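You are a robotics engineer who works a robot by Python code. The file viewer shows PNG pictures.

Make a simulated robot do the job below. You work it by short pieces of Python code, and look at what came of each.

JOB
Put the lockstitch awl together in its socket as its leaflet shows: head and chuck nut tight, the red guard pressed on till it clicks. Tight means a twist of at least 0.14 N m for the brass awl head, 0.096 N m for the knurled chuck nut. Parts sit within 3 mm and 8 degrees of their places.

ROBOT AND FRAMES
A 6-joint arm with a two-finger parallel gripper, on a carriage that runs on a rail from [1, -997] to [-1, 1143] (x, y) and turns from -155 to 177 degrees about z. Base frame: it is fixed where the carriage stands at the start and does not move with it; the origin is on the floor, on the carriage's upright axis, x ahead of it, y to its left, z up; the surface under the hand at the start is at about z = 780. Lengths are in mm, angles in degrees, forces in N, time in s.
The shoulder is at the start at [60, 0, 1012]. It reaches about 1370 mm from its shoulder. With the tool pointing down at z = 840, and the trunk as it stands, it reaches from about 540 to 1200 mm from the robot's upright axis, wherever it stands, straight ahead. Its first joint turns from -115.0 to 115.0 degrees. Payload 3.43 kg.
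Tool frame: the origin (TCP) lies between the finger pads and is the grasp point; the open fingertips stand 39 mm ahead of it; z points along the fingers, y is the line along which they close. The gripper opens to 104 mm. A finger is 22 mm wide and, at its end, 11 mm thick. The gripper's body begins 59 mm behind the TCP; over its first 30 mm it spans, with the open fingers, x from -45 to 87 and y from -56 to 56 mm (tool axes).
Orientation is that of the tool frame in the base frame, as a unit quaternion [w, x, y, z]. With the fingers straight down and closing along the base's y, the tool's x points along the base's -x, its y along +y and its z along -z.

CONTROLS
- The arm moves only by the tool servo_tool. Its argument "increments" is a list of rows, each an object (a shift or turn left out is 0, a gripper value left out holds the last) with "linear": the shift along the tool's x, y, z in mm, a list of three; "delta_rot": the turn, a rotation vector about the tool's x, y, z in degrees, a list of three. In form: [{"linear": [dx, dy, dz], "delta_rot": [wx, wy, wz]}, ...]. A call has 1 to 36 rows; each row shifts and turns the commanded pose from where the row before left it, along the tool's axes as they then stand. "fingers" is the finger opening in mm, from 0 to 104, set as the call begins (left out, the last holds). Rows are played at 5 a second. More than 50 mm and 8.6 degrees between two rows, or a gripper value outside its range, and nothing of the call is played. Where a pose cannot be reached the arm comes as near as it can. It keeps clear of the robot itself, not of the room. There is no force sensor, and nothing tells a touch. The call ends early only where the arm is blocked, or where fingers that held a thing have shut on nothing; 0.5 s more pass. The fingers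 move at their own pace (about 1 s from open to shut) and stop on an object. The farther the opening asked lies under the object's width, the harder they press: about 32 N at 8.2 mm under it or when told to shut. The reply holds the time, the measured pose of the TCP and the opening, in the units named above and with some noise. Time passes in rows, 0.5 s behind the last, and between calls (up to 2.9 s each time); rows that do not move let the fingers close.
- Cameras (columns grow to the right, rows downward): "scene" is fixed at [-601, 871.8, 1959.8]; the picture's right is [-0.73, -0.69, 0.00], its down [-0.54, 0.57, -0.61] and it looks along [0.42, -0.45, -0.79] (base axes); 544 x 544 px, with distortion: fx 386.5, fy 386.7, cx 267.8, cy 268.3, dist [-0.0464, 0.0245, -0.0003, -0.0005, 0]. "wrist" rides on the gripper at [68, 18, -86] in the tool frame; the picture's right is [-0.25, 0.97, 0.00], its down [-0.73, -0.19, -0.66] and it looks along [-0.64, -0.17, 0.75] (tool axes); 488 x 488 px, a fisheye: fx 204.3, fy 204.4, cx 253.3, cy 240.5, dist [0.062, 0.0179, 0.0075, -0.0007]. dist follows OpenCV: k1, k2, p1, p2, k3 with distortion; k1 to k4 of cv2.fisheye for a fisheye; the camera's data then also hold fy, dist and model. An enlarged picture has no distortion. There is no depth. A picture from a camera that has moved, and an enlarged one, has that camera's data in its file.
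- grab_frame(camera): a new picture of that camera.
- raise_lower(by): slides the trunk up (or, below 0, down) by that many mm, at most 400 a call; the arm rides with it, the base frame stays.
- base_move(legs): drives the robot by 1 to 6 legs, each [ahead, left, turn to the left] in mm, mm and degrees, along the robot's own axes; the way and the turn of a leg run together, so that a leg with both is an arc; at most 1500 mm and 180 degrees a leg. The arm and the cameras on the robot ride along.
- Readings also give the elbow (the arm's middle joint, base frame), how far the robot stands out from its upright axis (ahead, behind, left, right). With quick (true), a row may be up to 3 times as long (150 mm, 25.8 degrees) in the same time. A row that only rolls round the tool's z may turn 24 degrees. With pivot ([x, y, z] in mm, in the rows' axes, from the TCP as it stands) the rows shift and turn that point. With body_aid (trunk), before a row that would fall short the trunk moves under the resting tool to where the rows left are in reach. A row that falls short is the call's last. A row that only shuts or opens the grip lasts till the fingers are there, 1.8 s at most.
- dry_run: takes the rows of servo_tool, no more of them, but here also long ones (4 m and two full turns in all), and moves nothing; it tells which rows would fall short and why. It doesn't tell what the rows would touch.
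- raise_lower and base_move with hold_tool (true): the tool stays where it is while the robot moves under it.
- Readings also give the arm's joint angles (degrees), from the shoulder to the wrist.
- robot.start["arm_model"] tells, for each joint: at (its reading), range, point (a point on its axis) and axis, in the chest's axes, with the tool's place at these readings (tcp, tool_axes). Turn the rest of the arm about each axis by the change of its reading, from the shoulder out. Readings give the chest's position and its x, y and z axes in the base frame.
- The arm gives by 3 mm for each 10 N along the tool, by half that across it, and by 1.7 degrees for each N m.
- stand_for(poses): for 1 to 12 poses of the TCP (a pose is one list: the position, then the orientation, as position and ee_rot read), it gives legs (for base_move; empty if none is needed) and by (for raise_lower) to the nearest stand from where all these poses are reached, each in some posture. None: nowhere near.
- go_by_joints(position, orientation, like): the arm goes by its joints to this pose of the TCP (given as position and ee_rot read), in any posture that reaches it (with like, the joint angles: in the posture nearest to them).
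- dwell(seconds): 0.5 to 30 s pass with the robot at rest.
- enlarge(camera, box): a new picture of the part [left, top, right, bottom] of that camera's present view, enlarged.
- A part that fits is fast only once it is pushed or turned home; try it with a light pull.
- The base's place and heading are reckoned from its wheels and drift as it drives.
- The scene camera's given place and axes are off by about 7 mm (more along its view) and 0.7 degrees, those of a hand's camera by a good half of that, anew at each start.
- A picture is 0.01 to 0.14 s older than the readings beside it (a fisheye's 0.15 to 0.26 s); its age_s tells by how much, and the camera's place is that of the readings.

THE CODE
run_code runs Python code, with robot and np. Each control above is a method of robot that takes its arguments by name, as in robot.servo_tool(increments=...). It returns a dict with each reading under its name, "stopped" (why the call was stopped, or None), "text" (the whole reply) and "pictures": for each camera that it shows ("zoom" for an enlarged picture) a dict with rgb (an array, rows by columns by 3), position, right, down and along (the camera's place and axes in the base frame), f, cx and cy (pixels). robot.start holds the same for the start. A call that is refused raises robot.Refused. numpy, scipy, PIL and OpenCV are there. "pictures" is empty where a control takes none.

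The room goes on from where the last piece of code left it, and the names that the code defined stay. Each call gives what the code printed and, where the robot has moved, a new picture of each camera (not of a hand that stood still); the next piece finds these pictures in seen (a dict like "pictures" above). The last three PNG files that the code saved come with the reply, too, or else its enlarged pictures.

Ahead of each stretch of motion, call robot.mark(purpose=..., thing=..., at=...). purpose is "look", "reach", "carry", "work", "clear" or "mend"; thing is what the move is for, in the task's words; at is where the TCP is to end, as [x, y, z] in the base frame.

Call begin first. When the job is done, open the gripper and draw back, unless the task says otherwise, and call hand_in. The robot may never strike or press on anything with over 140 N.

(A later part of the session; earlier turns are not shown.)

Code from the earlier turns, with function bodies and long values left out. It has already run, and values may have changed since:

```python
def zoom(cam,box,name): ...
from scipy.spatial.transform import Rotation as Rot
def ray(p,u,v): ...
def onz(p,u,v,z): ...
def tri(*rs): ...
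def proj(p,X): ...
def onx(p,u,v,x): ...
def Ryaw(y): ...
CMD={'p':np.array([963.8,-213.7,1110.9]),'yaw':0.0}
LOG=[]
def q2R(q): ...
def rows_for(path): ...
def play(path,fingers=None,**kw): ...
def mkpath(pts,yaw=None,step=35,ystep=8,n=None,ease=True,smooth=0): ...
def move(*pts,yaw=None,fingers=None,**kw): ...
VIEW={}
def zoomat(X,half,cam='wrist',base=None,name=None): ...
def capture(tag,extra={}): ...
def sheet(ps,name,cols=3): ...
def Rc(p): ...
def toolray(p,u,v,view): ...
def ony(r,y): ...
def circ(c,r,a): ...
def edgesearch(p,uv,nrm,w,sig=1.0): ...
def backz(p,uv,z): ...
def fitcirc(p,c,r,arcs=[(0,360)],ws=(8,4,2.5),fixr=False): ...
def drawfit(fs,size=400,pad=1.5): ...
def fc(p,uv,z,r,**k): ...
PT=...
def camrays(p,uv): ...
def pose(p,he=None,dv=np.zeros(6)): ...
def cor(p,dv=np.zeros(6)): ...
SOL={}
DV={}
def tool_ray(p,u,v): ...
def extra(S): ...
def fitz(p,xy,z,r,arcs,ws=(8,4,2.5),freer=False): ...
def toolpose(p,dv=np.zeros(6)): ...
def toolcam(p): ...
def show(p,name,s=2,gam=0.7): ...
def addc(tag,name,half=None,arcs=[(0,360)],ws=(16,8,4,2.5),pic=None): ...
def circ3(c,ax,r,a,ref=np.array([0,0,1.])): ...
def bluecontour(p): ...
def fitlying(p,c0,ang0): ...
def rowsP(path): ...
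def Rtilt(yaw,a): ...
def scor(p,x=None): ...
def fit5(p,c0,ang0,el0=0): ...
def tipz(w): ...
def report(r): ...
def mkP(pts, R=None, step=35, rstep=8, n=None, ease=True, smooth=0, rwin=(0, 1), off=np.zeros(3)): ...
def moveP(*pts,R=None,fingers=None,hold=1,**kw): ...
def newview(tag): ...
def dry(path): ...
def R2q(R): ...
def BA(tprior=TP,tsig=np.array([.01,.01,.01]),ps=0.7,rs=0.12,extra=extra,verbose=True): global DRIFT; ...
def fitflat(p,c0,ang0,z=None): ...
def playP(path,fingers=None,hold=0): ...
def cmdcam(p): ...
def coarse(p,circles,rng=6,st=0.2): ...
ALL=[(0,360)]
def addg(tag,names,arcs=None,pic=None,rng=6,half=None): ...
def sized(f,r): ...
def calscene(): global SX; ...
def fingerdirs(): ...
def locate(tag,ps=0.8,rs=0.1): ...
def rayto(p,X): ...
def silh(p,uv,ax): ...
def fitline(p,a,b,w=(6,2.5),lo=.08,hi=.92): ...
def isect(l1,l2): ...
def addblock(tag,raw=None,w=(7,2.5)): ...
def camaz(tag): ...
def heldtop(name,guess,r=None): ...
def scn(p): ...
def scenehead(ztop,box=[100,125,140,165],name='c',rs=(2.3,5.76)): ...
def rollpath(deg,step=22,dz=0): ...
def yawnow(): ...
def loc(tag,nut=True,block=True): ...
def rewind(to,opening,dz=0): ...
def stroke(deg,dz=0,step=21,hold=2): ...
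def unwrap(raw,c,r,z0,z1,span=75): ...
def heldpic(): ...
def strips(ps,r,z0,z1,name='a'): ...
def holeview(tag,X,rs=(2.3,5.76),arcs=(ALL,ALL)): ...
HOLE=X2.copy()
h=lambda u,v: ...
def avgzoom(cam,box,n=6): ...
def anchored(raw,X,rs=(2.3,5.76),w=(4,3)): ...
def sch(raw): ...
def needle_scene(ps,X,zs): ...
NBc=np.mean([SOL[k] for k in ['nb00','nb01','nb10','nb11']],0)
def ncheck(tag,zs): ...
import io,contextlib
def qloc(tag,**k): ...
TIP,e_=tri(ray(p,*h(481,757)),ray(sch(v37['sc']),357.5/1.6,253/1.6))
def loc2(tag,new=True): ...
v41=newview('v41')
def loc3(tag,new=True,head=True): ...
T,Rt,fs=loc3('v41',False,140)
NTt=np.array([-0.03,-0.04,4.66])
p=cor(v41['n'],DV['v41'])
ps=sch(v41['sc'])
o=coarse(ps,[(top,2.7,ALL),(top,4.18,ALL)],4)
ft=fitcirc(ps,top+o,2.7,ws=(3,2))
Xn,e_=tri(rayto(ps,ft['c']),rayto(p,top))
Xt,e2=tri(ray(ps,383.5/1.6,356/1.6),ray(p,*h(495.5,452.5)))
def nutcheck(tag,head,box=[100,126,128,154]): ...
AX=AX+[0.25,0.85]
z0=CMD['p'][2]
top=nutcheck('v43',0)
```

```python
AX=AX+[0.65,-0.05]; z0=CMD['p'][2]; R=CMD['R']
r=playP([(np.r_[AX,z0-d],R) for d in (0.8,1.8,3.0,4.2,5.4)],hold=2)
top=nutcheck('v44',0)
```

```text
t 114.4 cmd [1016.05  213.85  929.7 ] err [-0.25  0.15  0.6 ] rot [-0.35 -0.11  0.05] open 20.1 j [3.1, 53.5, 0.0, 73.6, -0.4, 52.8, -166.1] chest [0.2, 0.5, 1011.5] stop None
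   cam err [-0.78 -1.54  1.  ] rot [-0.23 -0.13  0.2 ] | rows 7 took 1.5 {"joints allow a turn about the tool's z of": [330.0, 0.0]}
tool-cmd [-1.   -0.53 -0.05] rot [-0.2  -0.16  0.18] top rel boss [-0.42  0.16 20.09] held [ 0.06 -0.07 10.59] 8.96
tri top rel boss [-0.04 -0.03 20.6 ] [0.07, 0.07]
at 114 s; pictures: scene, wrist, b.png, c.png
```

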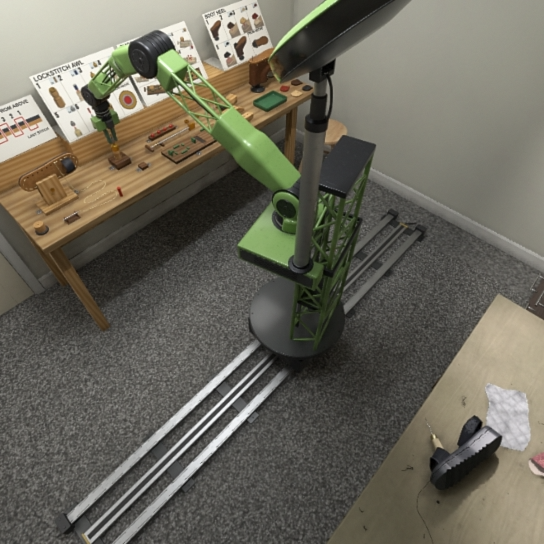

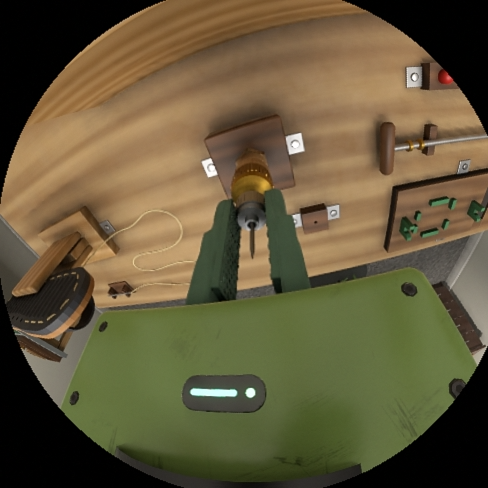

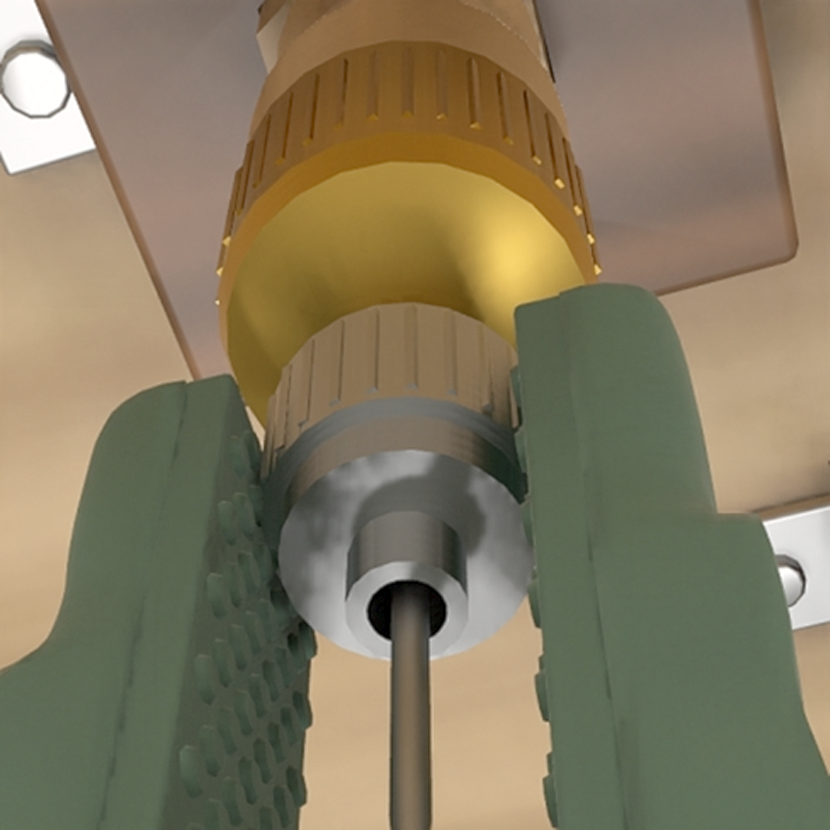

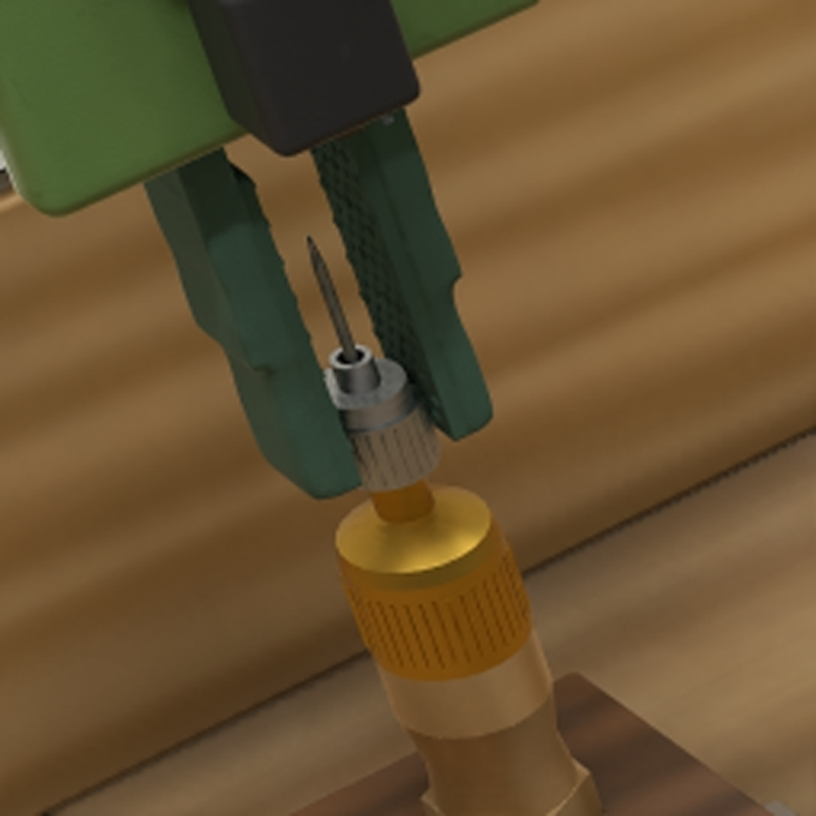

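```python
for i,dz in enumerate([6,3,2.5]):
    r=moveP(CMD['p']+[0,0,-dz],step=2.2,hold=2)
    top=nutcheck('v45_%d'%i,0)
    if top[2]+4.66-CMD['p'][2]>2.2: break
```

```text
t 115.7 cmd [1016.05  213.85  923.7 ] err [-1.45  0.15  2.7 ] rot [-0.35 -0.11  0.05] open 20.1 j [3.1, 53.7, 0.0, 73.7, -0.4, 52.5, -166.0] chest [0.1, 0.5, 1011.5] stop None
   cam err [-0.62 -1.08  2.76] rot [-0.22 -0.09  0.16] | rows 6 took 1.3 {"joints allow a turn about the tool's z of": [330.0, 0.0]}
tool-cmd [-1.28  0.05  1.54] rot [-0.18 -0.11  0.14] top rel boss [-0.7   0.75 15.68] held [ 0.13 -0.07 10.59] 8.98
tri top rel boss [-0.35  0.55 16.15] [0.05, 0.05]
t 116.6 cmd [1016.05  213.85  920.7 ] err [-1.15 -0.25  5.6 ] rot [-0.23 -0.11  0.17] open 20.1 j [3.1, 53.8, 0.0, 73.7, -0.3, 52.5, -166.2] chest [-0.1, 0.5, 1011.5] stop None
   cam err [-0.71 -1.77  5.72] rot [-0.02 -0.09  0.15] | rows 4 took 0.9 {"joints allow a turn about the tool's z of": [330.0, 0.0]}
tool-cmd [-1.15 -0.64  4.51] rot [ 0.01 -0.12  0.12] top rel boss [-0.57  0.07 15.65] held [ 0.14 -0.07 10.59] 8.99
tri top rel boss [-0.21  0.09 16.01] [0.27, 0.27]
at 117 s; pictures: scene, wrist, b.png, c.png
```

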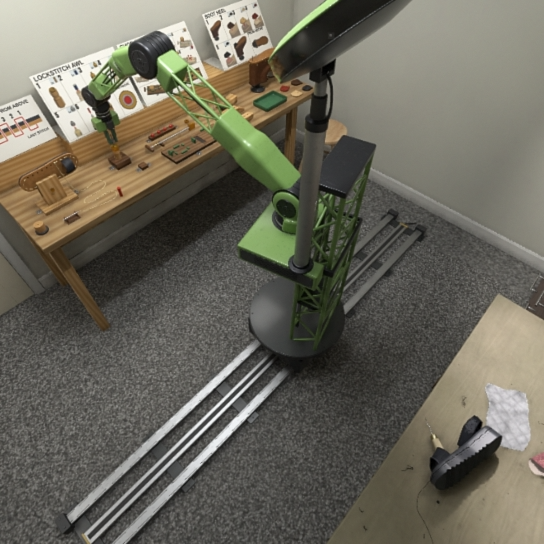

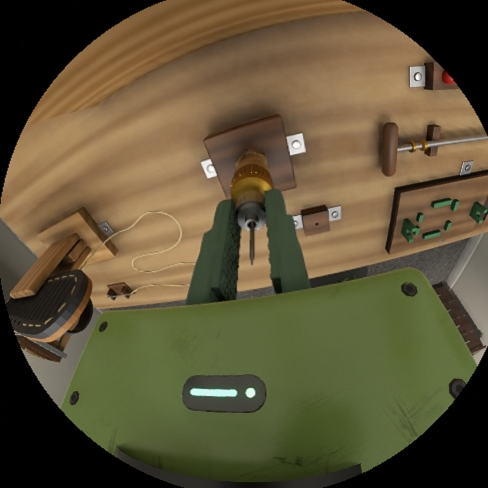

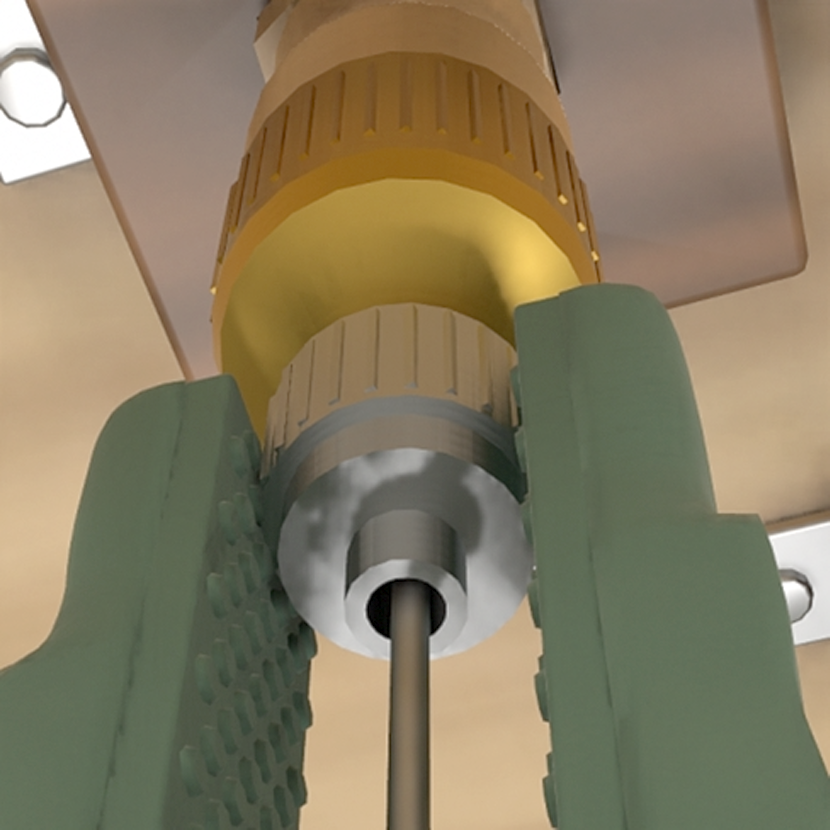

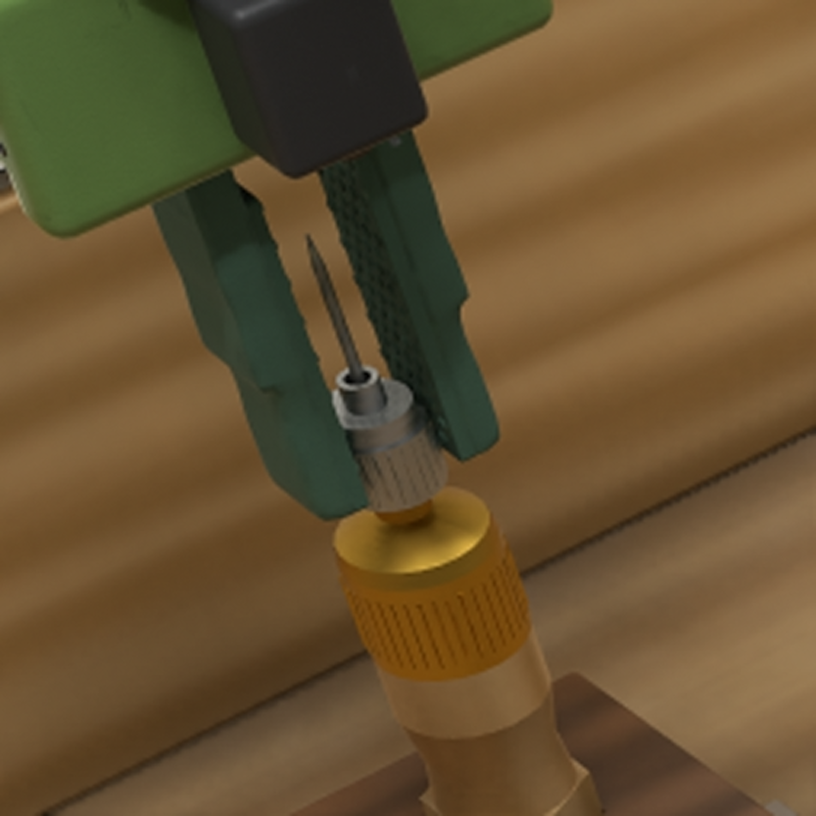

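```python
robot.mark(purpose='work',thing='knurled chuck nut',at=[float(AX[0]),float(AX[1]),920.])
AX=np.array([1015.85,213.9])
def heldpic(): return zoom('wrist',[220,178,286,244],'z')
def nutz(tag):
    with contextlib.redirect_stdout(io.StringIO()): T,Rt,fs=loc3(tag,True,0)
    print('tool',T,'tool-cmd',T-CMD['p'],'rot',Rot.from_matrix(Rt@CMD['R'].T).as_rotvec(degrees=True))
    return T,Rt
def scenenut(zguess):
    sca=avgzoom('scene',[100,126,128,154],4); ps=sch(sca); top=HOLE+[0,0,zguess]
    o=coarse(ps,[(top,4.18,[(40,280)]),(top,2.7,[(40,280)]),(top-[0,0,5.93],8.98,[(110,210)])],5,0.1)
    hc=HOLE-[0,0,18.7]; o2=coarse(ps,[(hc,15.3,[(110,210)])],2.5,0.1)
    X=top+o; o_,d=rayto(ps,X); t=((HOLE[:2]-o_[:2])@d[:2])/(d[:2]@d[:2]); X=o_+t*d
    print('scene nut top',X-HOLE,'head shift',o2); show(sca,'c',1.5,1); return sca
K=[heldpic()]; S0=scenenut(16)
stroke(178,dz=1.2)
K.append(heldpic()); T,Rt=nutz('v46'); print('top',T+Rt@NTt-HOLE); S1=scenenut(15)
show(np.hstack([k['rgb'] for k in K[-2:]]),'b',1.5); strips(K,10.5,12,30)
```

```text
scene nut top [ 0.05  0.12 16.03] head shift [-0.7  0.   0. ]
t 119.4 cmd [1015.85  213.9   921.9 ] err [-1.25  0.7   4.1 ] rot [-0.11  0.23  0.23] open 20.1 j [3.2, 53.9, 0.0, 73.4, -0.1, 52.9, 11.6] chest [0.0, 0.4, 1011.5] stop None
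   cam err [-0.8  -0.32  3.38] rot [-0.2   0.19  0.18] | rows 13 took 2.8 {"joints allow a turn about the tool's z of": [160.0, -180.0]}
tool [1015.51  213.32  924.02] tool-cmd [-0.34 -0.58  2.12] rot [-0.19  0.17  0.18]
top [ 0.07 -0.07 14.46]
scene nut top [ 0.05  0.12 15.35] head shift [-1.1 -0.3  0. ]
at 119 s; pictures: scene, wrist, c.png, b.png, a.png
```

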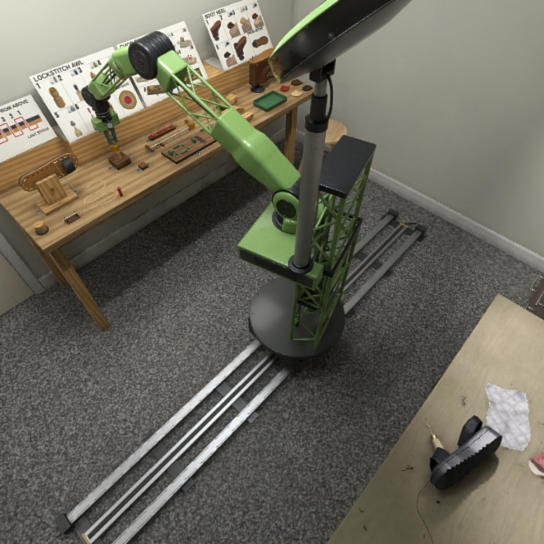

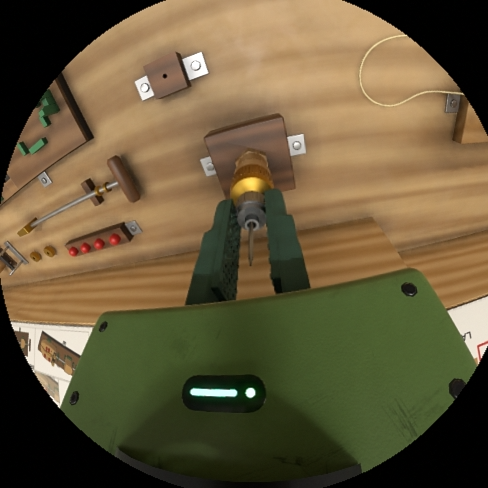

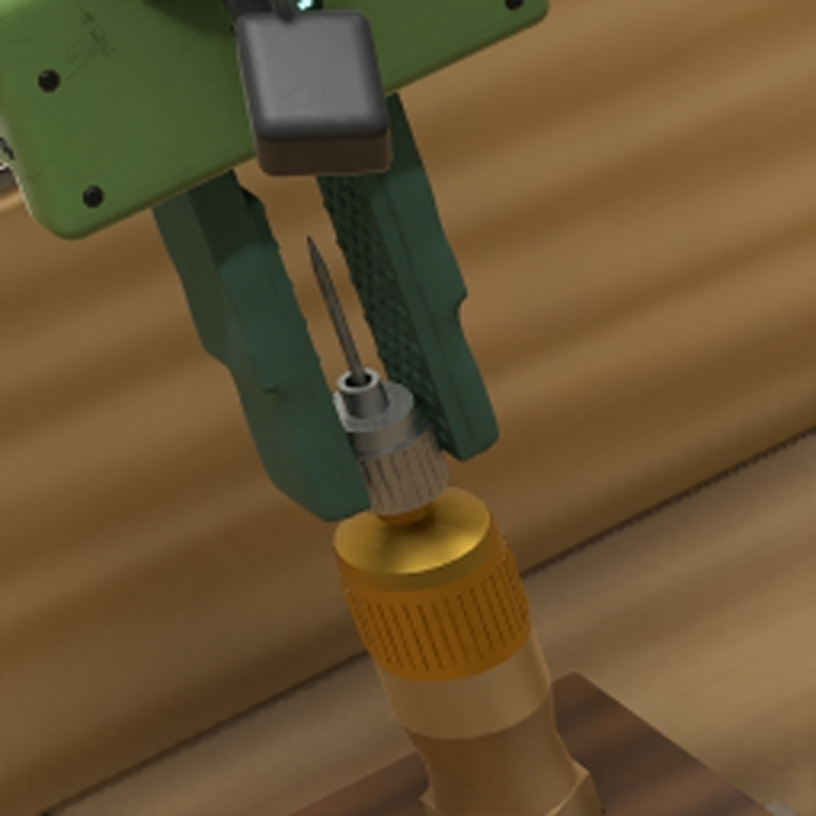

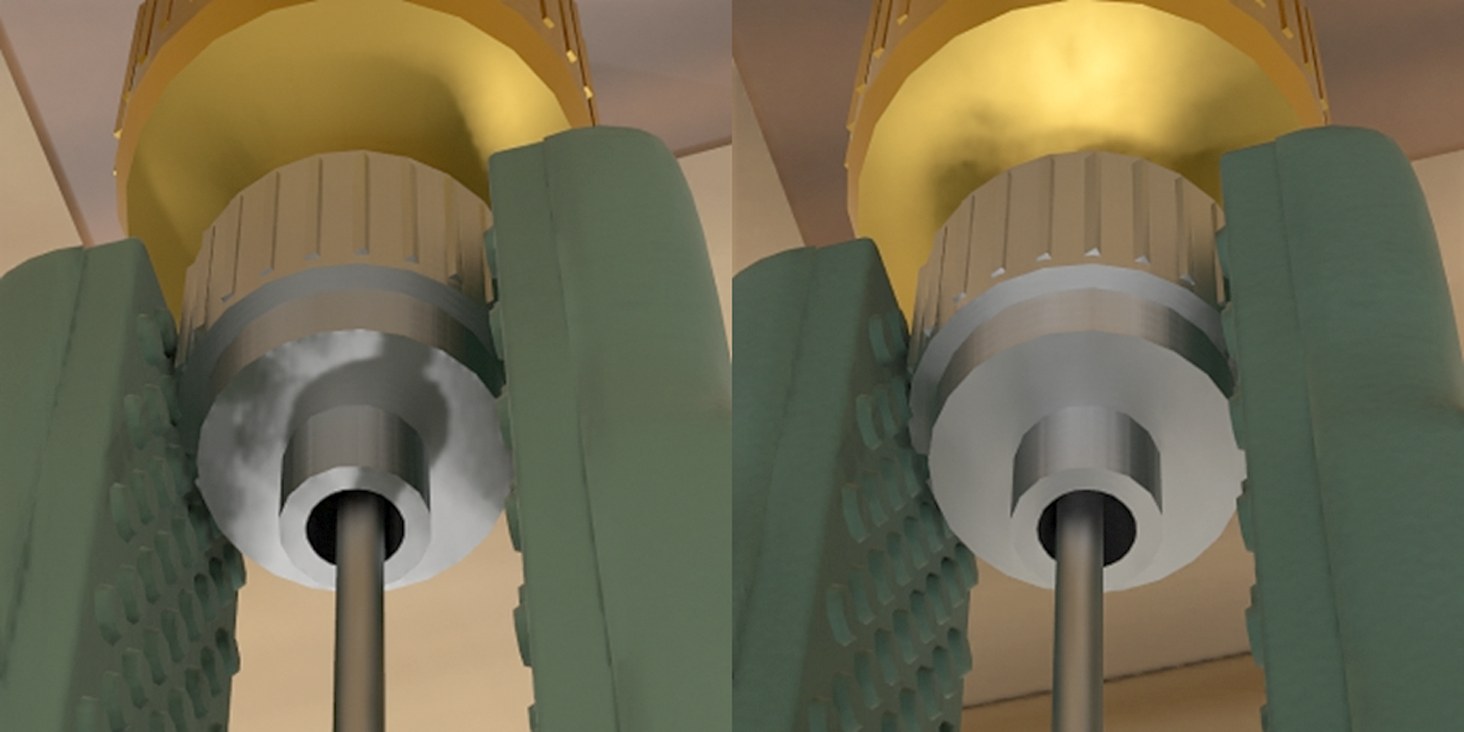

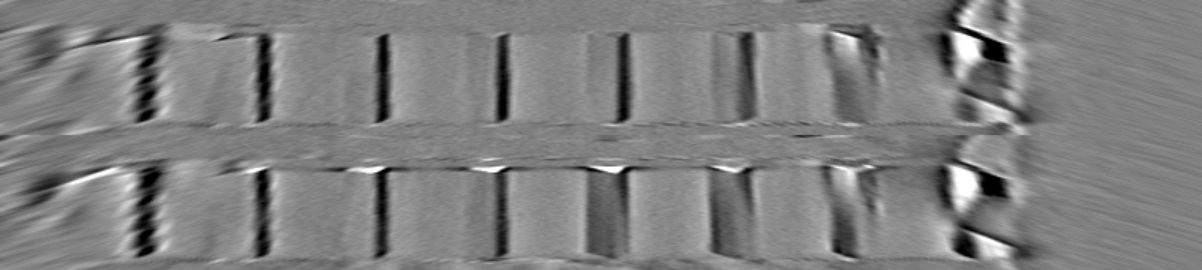

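```python
stroke(155,dz=0.3)
K.append(heldpic()); S2=scenenut(15); strips(K,10.5,12,30,'z1')
print(LOG[-1]['T'],LOG[-1]['pos'])
def slip(a,b):
    A=unwrap(a,np.zeros(2),10.5,17,26,40).astype(float).mean(0)-128; B=unwrap(b,np.zeros(2),10.5,17,26,40).astype(float).mean(0)-128
    A=np.abs(np.gradient(A));B=np.abs(np.gradient(B));A-=A.mean();B-=B.mean()
    c=[np.dot(A[60:-60],np.roll(B,-s)[60:-60]) for s in range(-60,60)]; return (np.argmax(c)-60)/8
print('slip',slip(K[0],K[1]),slip(K[0],K[2]))
if abs(slip(K[0],K[2]))<1:
    rewind(178,30,dz=1.6)
    r=playP([],fingers=15.5,hold=2)
    K=[heldpic()]; scenenut(15)
    stroke(178,dz=-1.2)
    K.append(heldpic()); T,Rt=nutz('v47'); S3=scenenut(14); print('slip',slip(K[0],K[1]))
show(np.hstack([k['rgb'] for k in K[-2:]]),'b',1.5); strips(K,10.5,12,30)
```

```text
t 121.9 cmd [1015.85  213.9   922.2 ] err [-1.15  1.2   2.2 ] rot [ 0.02 -0.11 -0.04] open 20.1 j [3.2, 53.8, 0.0, 73.8, -0.1, 52.4, 166.9] chest [0.0, 0.4, 1011.5] stop None
   cam err [ 0.44 -0.3   3.25] rot [ 0.08 -0.15 -0.03] | rows 11 took 2.5 {"joints allow a turn about the tool's z of": [0.0, -340.0]}
scene nut top [-1.86 -4.54 14.78] head shift [-1.1  0.1  0. ]
[1016.29  213.6   925.45] [1014.7  215.1  924.4]
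slip -7.5 -0.125
t 126.5 cmd [1015.85  213.9   923.8 ] err [ 0.25 -1.1  -0.2 ] rot [-0.11  0.12  0.05] open 29.2 j [3.2, 53.9, 0.0, 73.4, 0.0, 52.9, -166.3] chest [0.2, 0.5, 1011.5] stop None
   cam err [ 0.91 -1.23  1.47] rot [ 0.01  0.2  -0.05] | rows 17 took 4.6 {"joints allow a turn about the tool's z of": [330.0, 0.0]}
t 127.3 cmd [1015.85  213.9   923.8 ] err [ 0.15 -1.1  -0.  ] rot [-0.11  0.12  0.05] open 21.0 j [3.2, 53.9, 0.0, 73.4, 0.0, 52.9, -166.3] chest [0.2, 0.5, 1011.4] stop None
   cam err [ 0.96 -1.19  1.6 ] rot [0.02 0.22 0.  ] | rows 2 took 0.8 {"joints allow a turn about the tool's z of": [330.0, 0.0]}
scene nut top [ 0.03  0.07 15.11] head shift [-1.   0.2  0. ]
t 130.1 cmd [1015.85  213.9   922.6 ] err [-0.65  0.2   1.  ] rot [-0.23  0.11  0.11] open 21.0 j [3.2, 53.9, 0.0, 73.7, -0.2, 52.6, 11.8] chest [0.2, 0.5, 1011.5] stop None
   cam err [-1.1  -0.1   1.15] rot [-0.19  0.12  0.1 ] | rows 13 took 2.8 {"joints allow a turn about the tool's z of": [160.0, -180.0]}
tool [1014.56  213.31  922.58] tool-cmd [-1.29 -0.59 -0.02] rot [-0.19  0.11  0.09]
scene nut top [ 0.02  0.04 14.7 ] head shift [-0.8 -0.5  0. ]
slip -0.25
at 130 s; pictures: scene, wrist, c.png, b.png, a.png
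```

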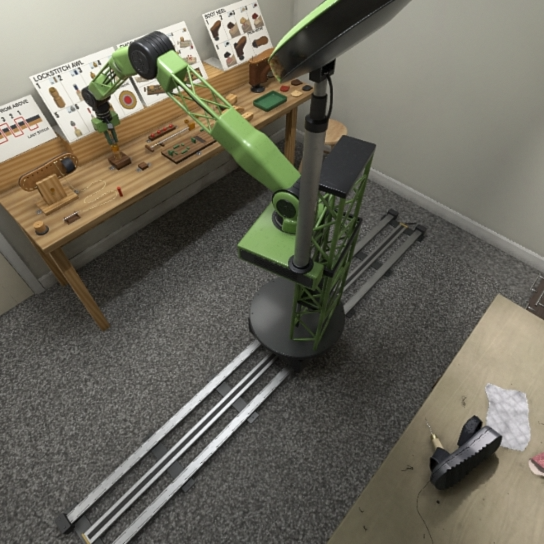

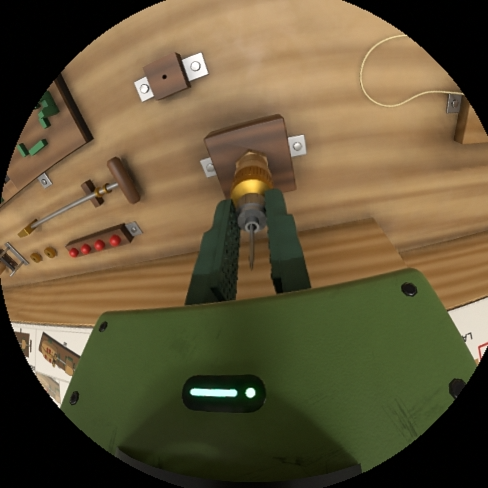

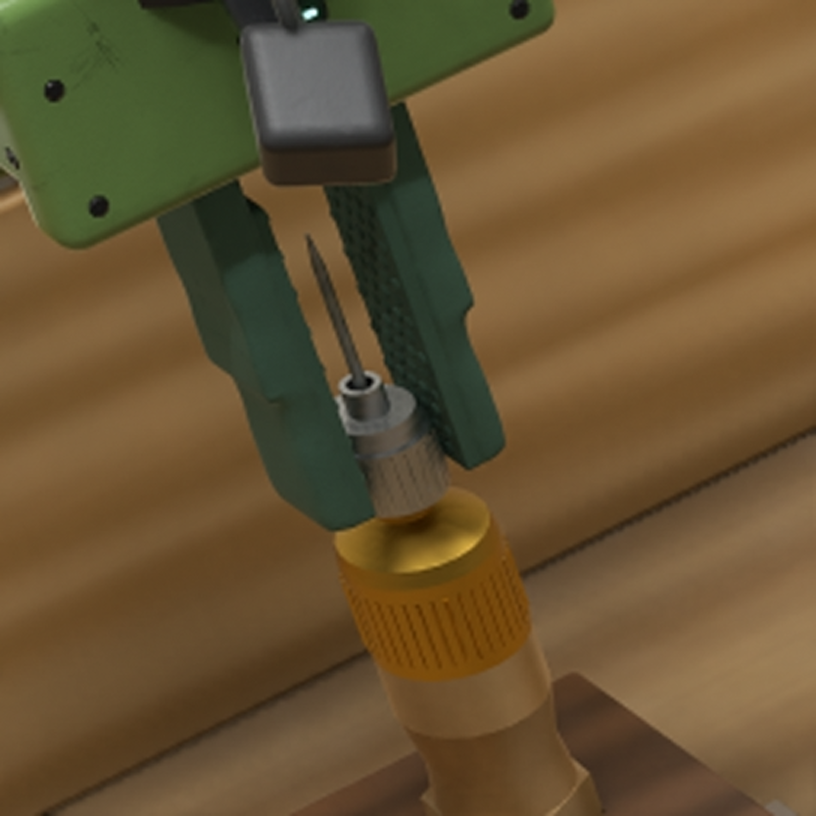

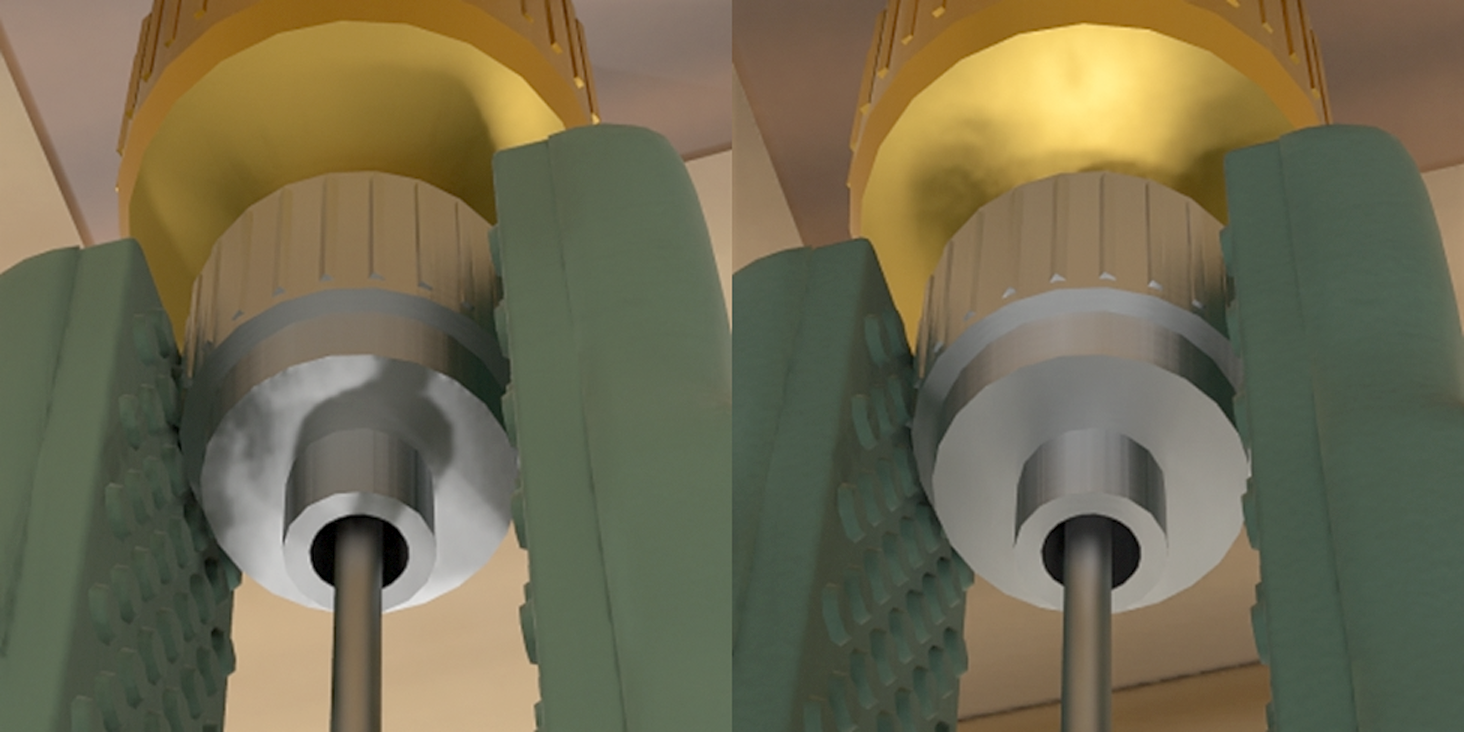

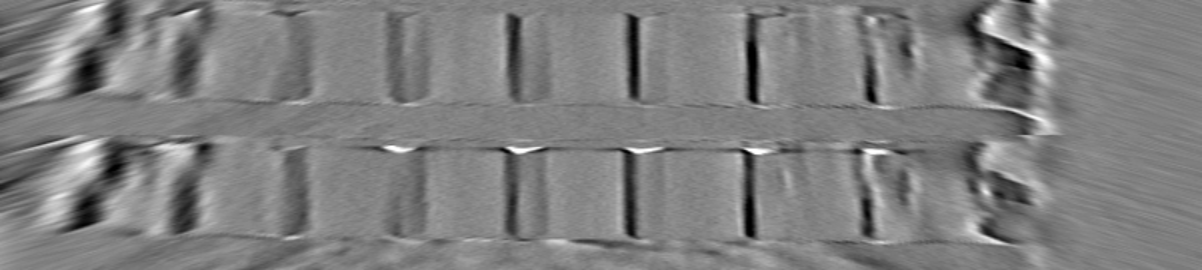

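```python
stroke(155,dz=-1.0)
K.append(heldpic()); s_=slip(K[0],K[2]); print('slip',s_)
yl=Rot.from_matrix(LOG[-1]['Rt']@CMD['R'].T).as_rotvec(degrees=True)[2]
KK=list(K)
if abs(s_)<1 and yl<0.3:
    rewind(178,30,dz=1.0)
    r=playP([],fingers=15.5,hold=2)
    K=[heldpic()]; scenenut(14)
    stroke(178,dz=-1.4)
    K.append(heldpic()); T,Rt=nutz('v48'); S3=scenenut(14); print('slip',slip(K[0],K[1])); KK+=K
show(np.hstack([k['rgb'] for k in K[-2:]]),'b',1.5); strips(KK,10.5,12,30)
```

```text
t 132.6 cmd [1015.85  213.9   921.6 ] err [ 0.05 -1.2   1.6 ] rot [-0.25  0.06 -0.4 ] open 21.0 j [3.2, 53.9, 0.0, 73.6, -0.1, 52.5, 167.2] chest [0.1, 0.5, 1011.5] stop None
   cam err [ 0.84 -1.49  1.24] rot [-0.11  0.07 -0.35] | rows 11 took 2.5 {"joints allow a turn about the tool's z of": [0.0, -340.0]}
slip -0.375
t 137.2 cmd [1015.85  213.9   922.6 ] err [ 0.25 -1.7   1.  ] rot [-0.11  0.12  0.17] open 30.1 j [3.2, 53.9, 0.0, 73.6, -0.1, 52.6, -166.4] chest [0.3, 0.6, 1011.4] stop None
   cam err [-0.05 -2.56  1.4 ] rot [-0.    0.05  0.2 ] | rows 17 took 4.6 {"joints allow a turn about the tool's z of": [330.0, 0.0]}
t 138.3 cmd [1015.85  213.9   922.6 ] err [ 0.15 -1.7   1.  ] rot [-0.23  0.12  0.17] open 20.4 j [3.2, 53.9, 0.0, 73.6, -0.2, 52.6, -166.4] chest [0.2, 0.5, 1011.5] stop None
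   cam err [ 0.02 -2.63  1.3 ] rot [-0.04  0.07  0.23] | rows 2 took 1.1 {"joints allow a turn about the tool's z of": [330.0, 0.0]}
scene nut top [-0.13 -0.33 13.96] head shift [-1.4 -0.2  0. ]
t 141.2 cmd [1015.85  213.9   921.2 ] err [-1.35 -0.5   2.2 ] rot [-0.   -0.11  0.  ] open 20.4 j [3.2, 53.8, 0.0, 73.9, 0.0, 52.2, 11.7] chest [0.2, 0.5, 1011.5] stop None
   cam err [-1.31 -0.46  2.2 ] rot [-0.05 -0.04 -0.04] | rows 13 took 2.9 {"joints allow a turn about the tool's z of": [160.0, -180.0]}
tool [1014.7   212.87  921.87] tool-cmd [-1.15 -1.03  0.67] rot [-0.04 -0.05 -0.02]
scene nut top [-0.09 -0.21 13.67] head shift [-1.1 -0.3  0. ]
slip 7.375
at 141 s; pictures: scene, wrist, c.png, b.png, a.png
```

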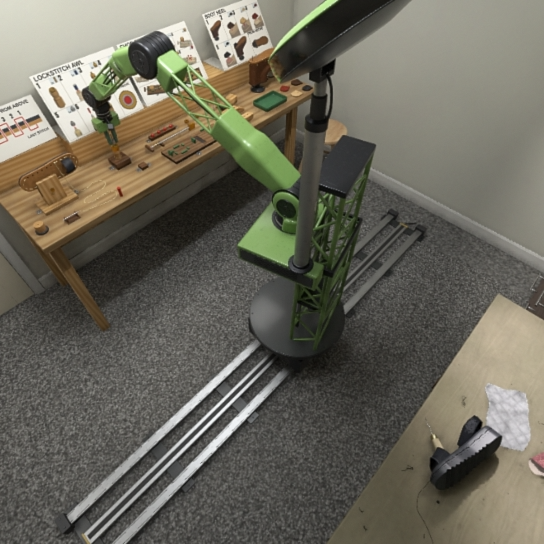

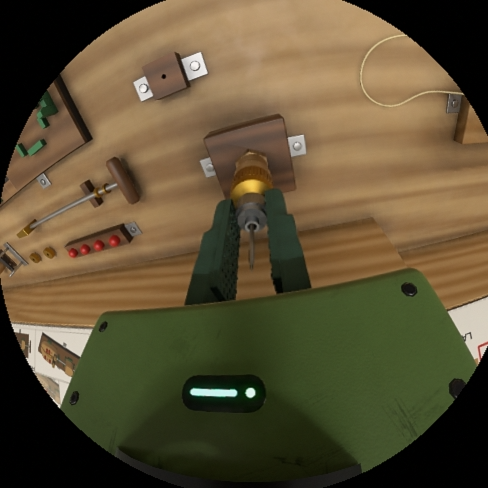

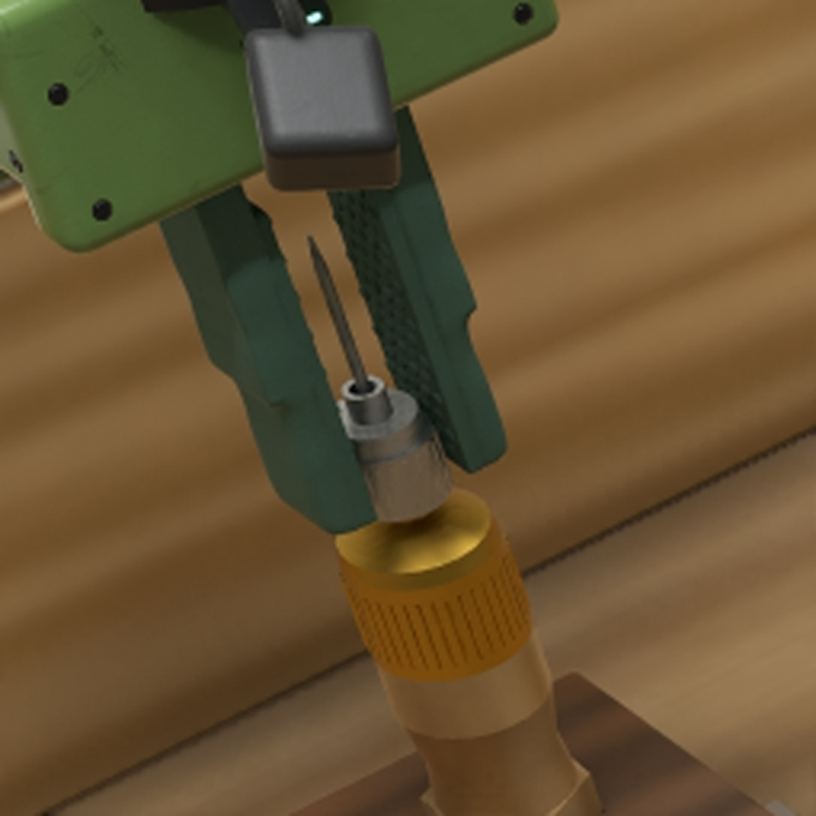

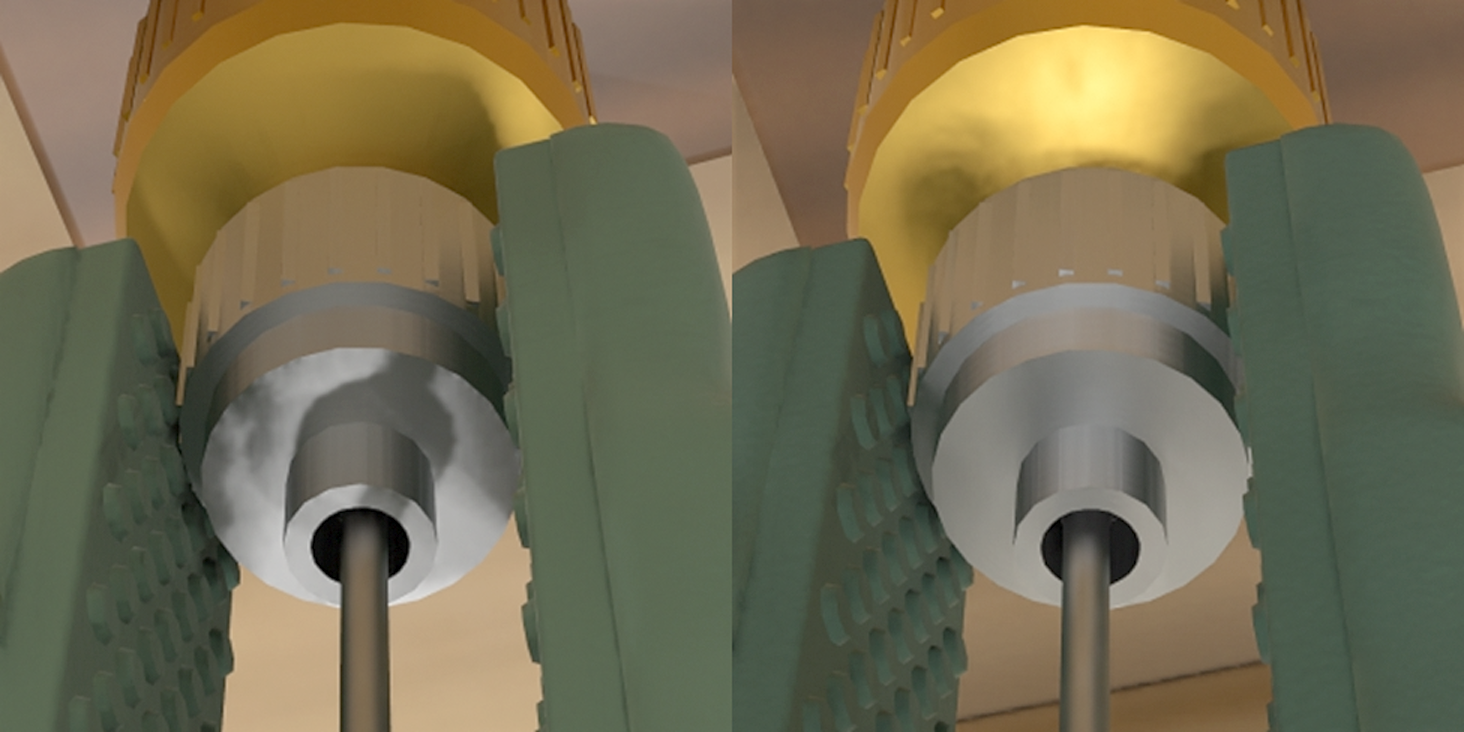

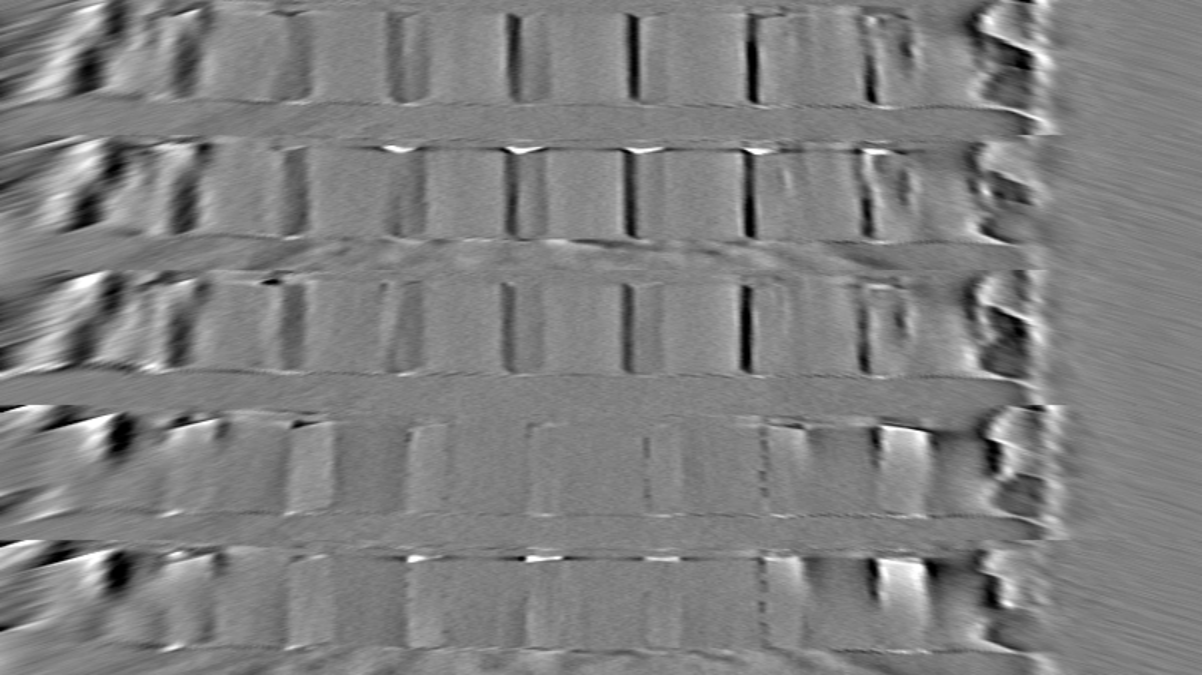

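```python
stroke(155,dz=-0.4,step=18)
K.append(heldpic())
show(np.hstack([k['rgb'] for k in K[-2:]]),'b',1.5); strips(K,10.5,12,30)
```

```text
t 143.9 cmd [1015.85  213.9   920.8 ] err [-0.95 -0.1   2.2 ] rot [-0.11 -0.02 -0.29] open 20.4 j [3.2, 53.9, 0.0, 73.7, -0.1, 52.4, 167.0] chest [0.2, 0.5, 1011.4] stop None
   cam err [-0.86 -1.27  2.71] rot [-0.   -0.03 -0.16] | rows 13 took 2.7 {"joints allow a turn about the tool's z of": [0.0, -340.0]}
at 144 s; pictures: scene, wrist, z.png, b.png, a.png
```

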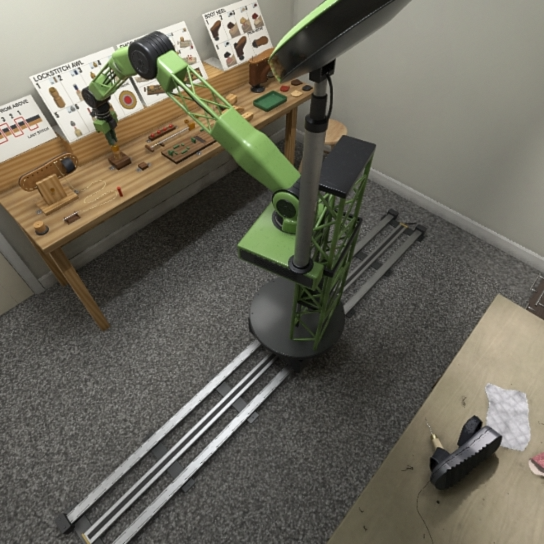

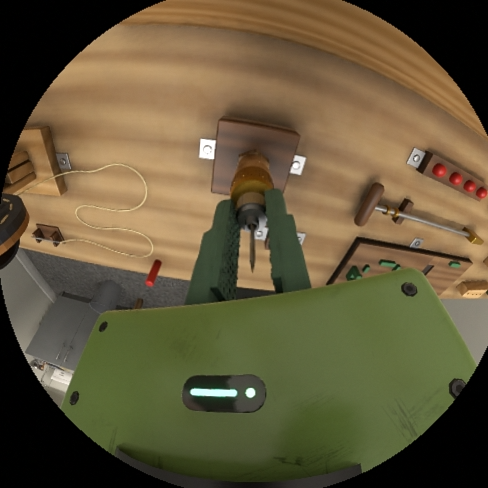

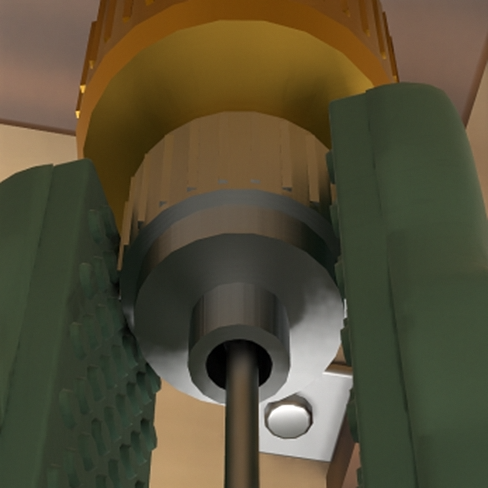

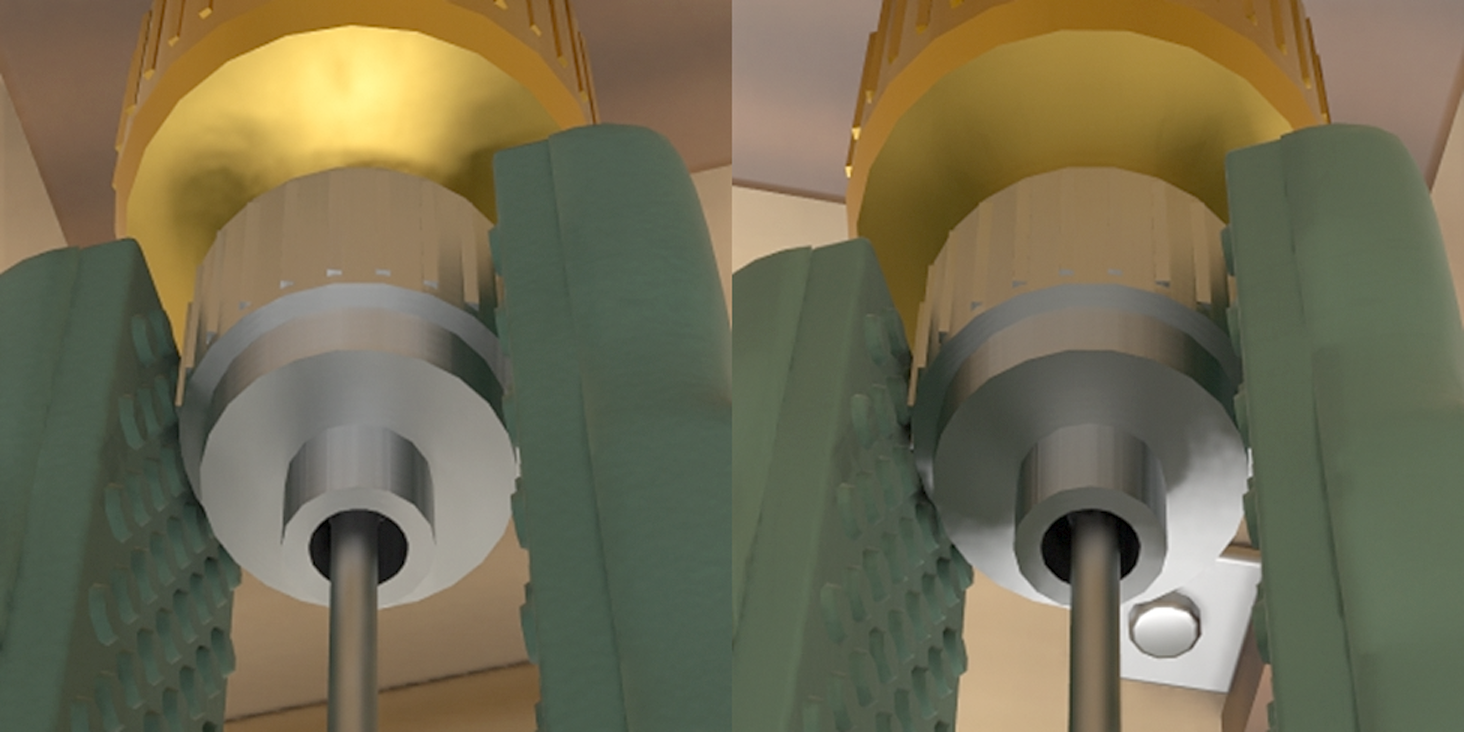

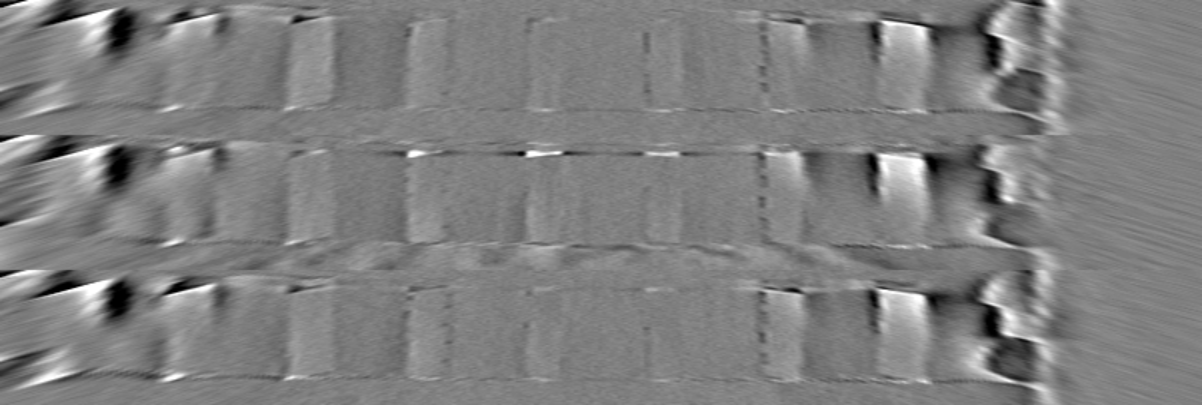

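```python
rewind(115,30,dz=0.8)
r=playP([],fingers=15.5,hold=2)
K=[heldpic()]
stroke(115,dz=-0.9,step=14)
K.append(heldpic()); T,Rt=nutz('v49'); S3=scenenut(13)
show(np.hstack([k['rgb'] for k in K[-2:]]),'b',1.5); strips(K,10.5,12,30)
```

```text
t 148.1 cmd [1015.85  213.9   921.6 ] err [-0.55  0.5   0.5 ] rot [ 0.1  -0.06 -0.09] open 30.0 j [3.2, 53.9, 0.0, 73.8, 0.2, 52.3, -103.3] chest [0.2, 0.6, 1011.5] stop None
   cam err [-0.46 -1.08  1.4 ] rot [ 0.24 -0.12 -0.13] | rows 15 took 4.2 {"joints allow a turn about the tool's z of": [270.0, -70.0]}
t 149.1 cmd [1015.85  213.9   921.6 ] err [-0.65  0.5   0.5 ] rot [ 0.1  -0.06 -0.09] open 20.1 j [3.2, 53.9, 0.0, 73.8, 0.2, 52.2, -103.3] chest [0.2, 0.5, 1011.5] stop None
   cam err [-0.49 -1.15  1.31] rot [ 0.26 -0.15 -0.16] | rows 2 took 1.0 {"joints allow a turn about the tool's z of": [270.0, -70.0]}
t 151.6 cmd [1015.85  213.9   920.7 ] err [-0.45  0.1   1.  ] rot [-0.23 -0.34  0.  ] open 20.1 j [3.1, 53.9, 0.0, 73.9, -0.4, 52.1, 12.1] chest [0.2, 0.5, 1011.5] stop None
   cam err [-1.25  0.05  0.6 ] rot [-0.32 -0.21 -0.03] | rows 12 took 2.5 {"joints allow a turn about the tool's z of": [160.0, -180.0]}
tool [1014.97  213.4   920.66] tool-cmd [-0.88 -0.5  -0.04] rot [-0.33 -0.23 -0.03]
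scene nut top [-0.04 -0.09 12.38] head shift [-1.7 -0.2  0. ]
at 152 s; pictures: scene, wrist, c.png, b.png, a.png
```

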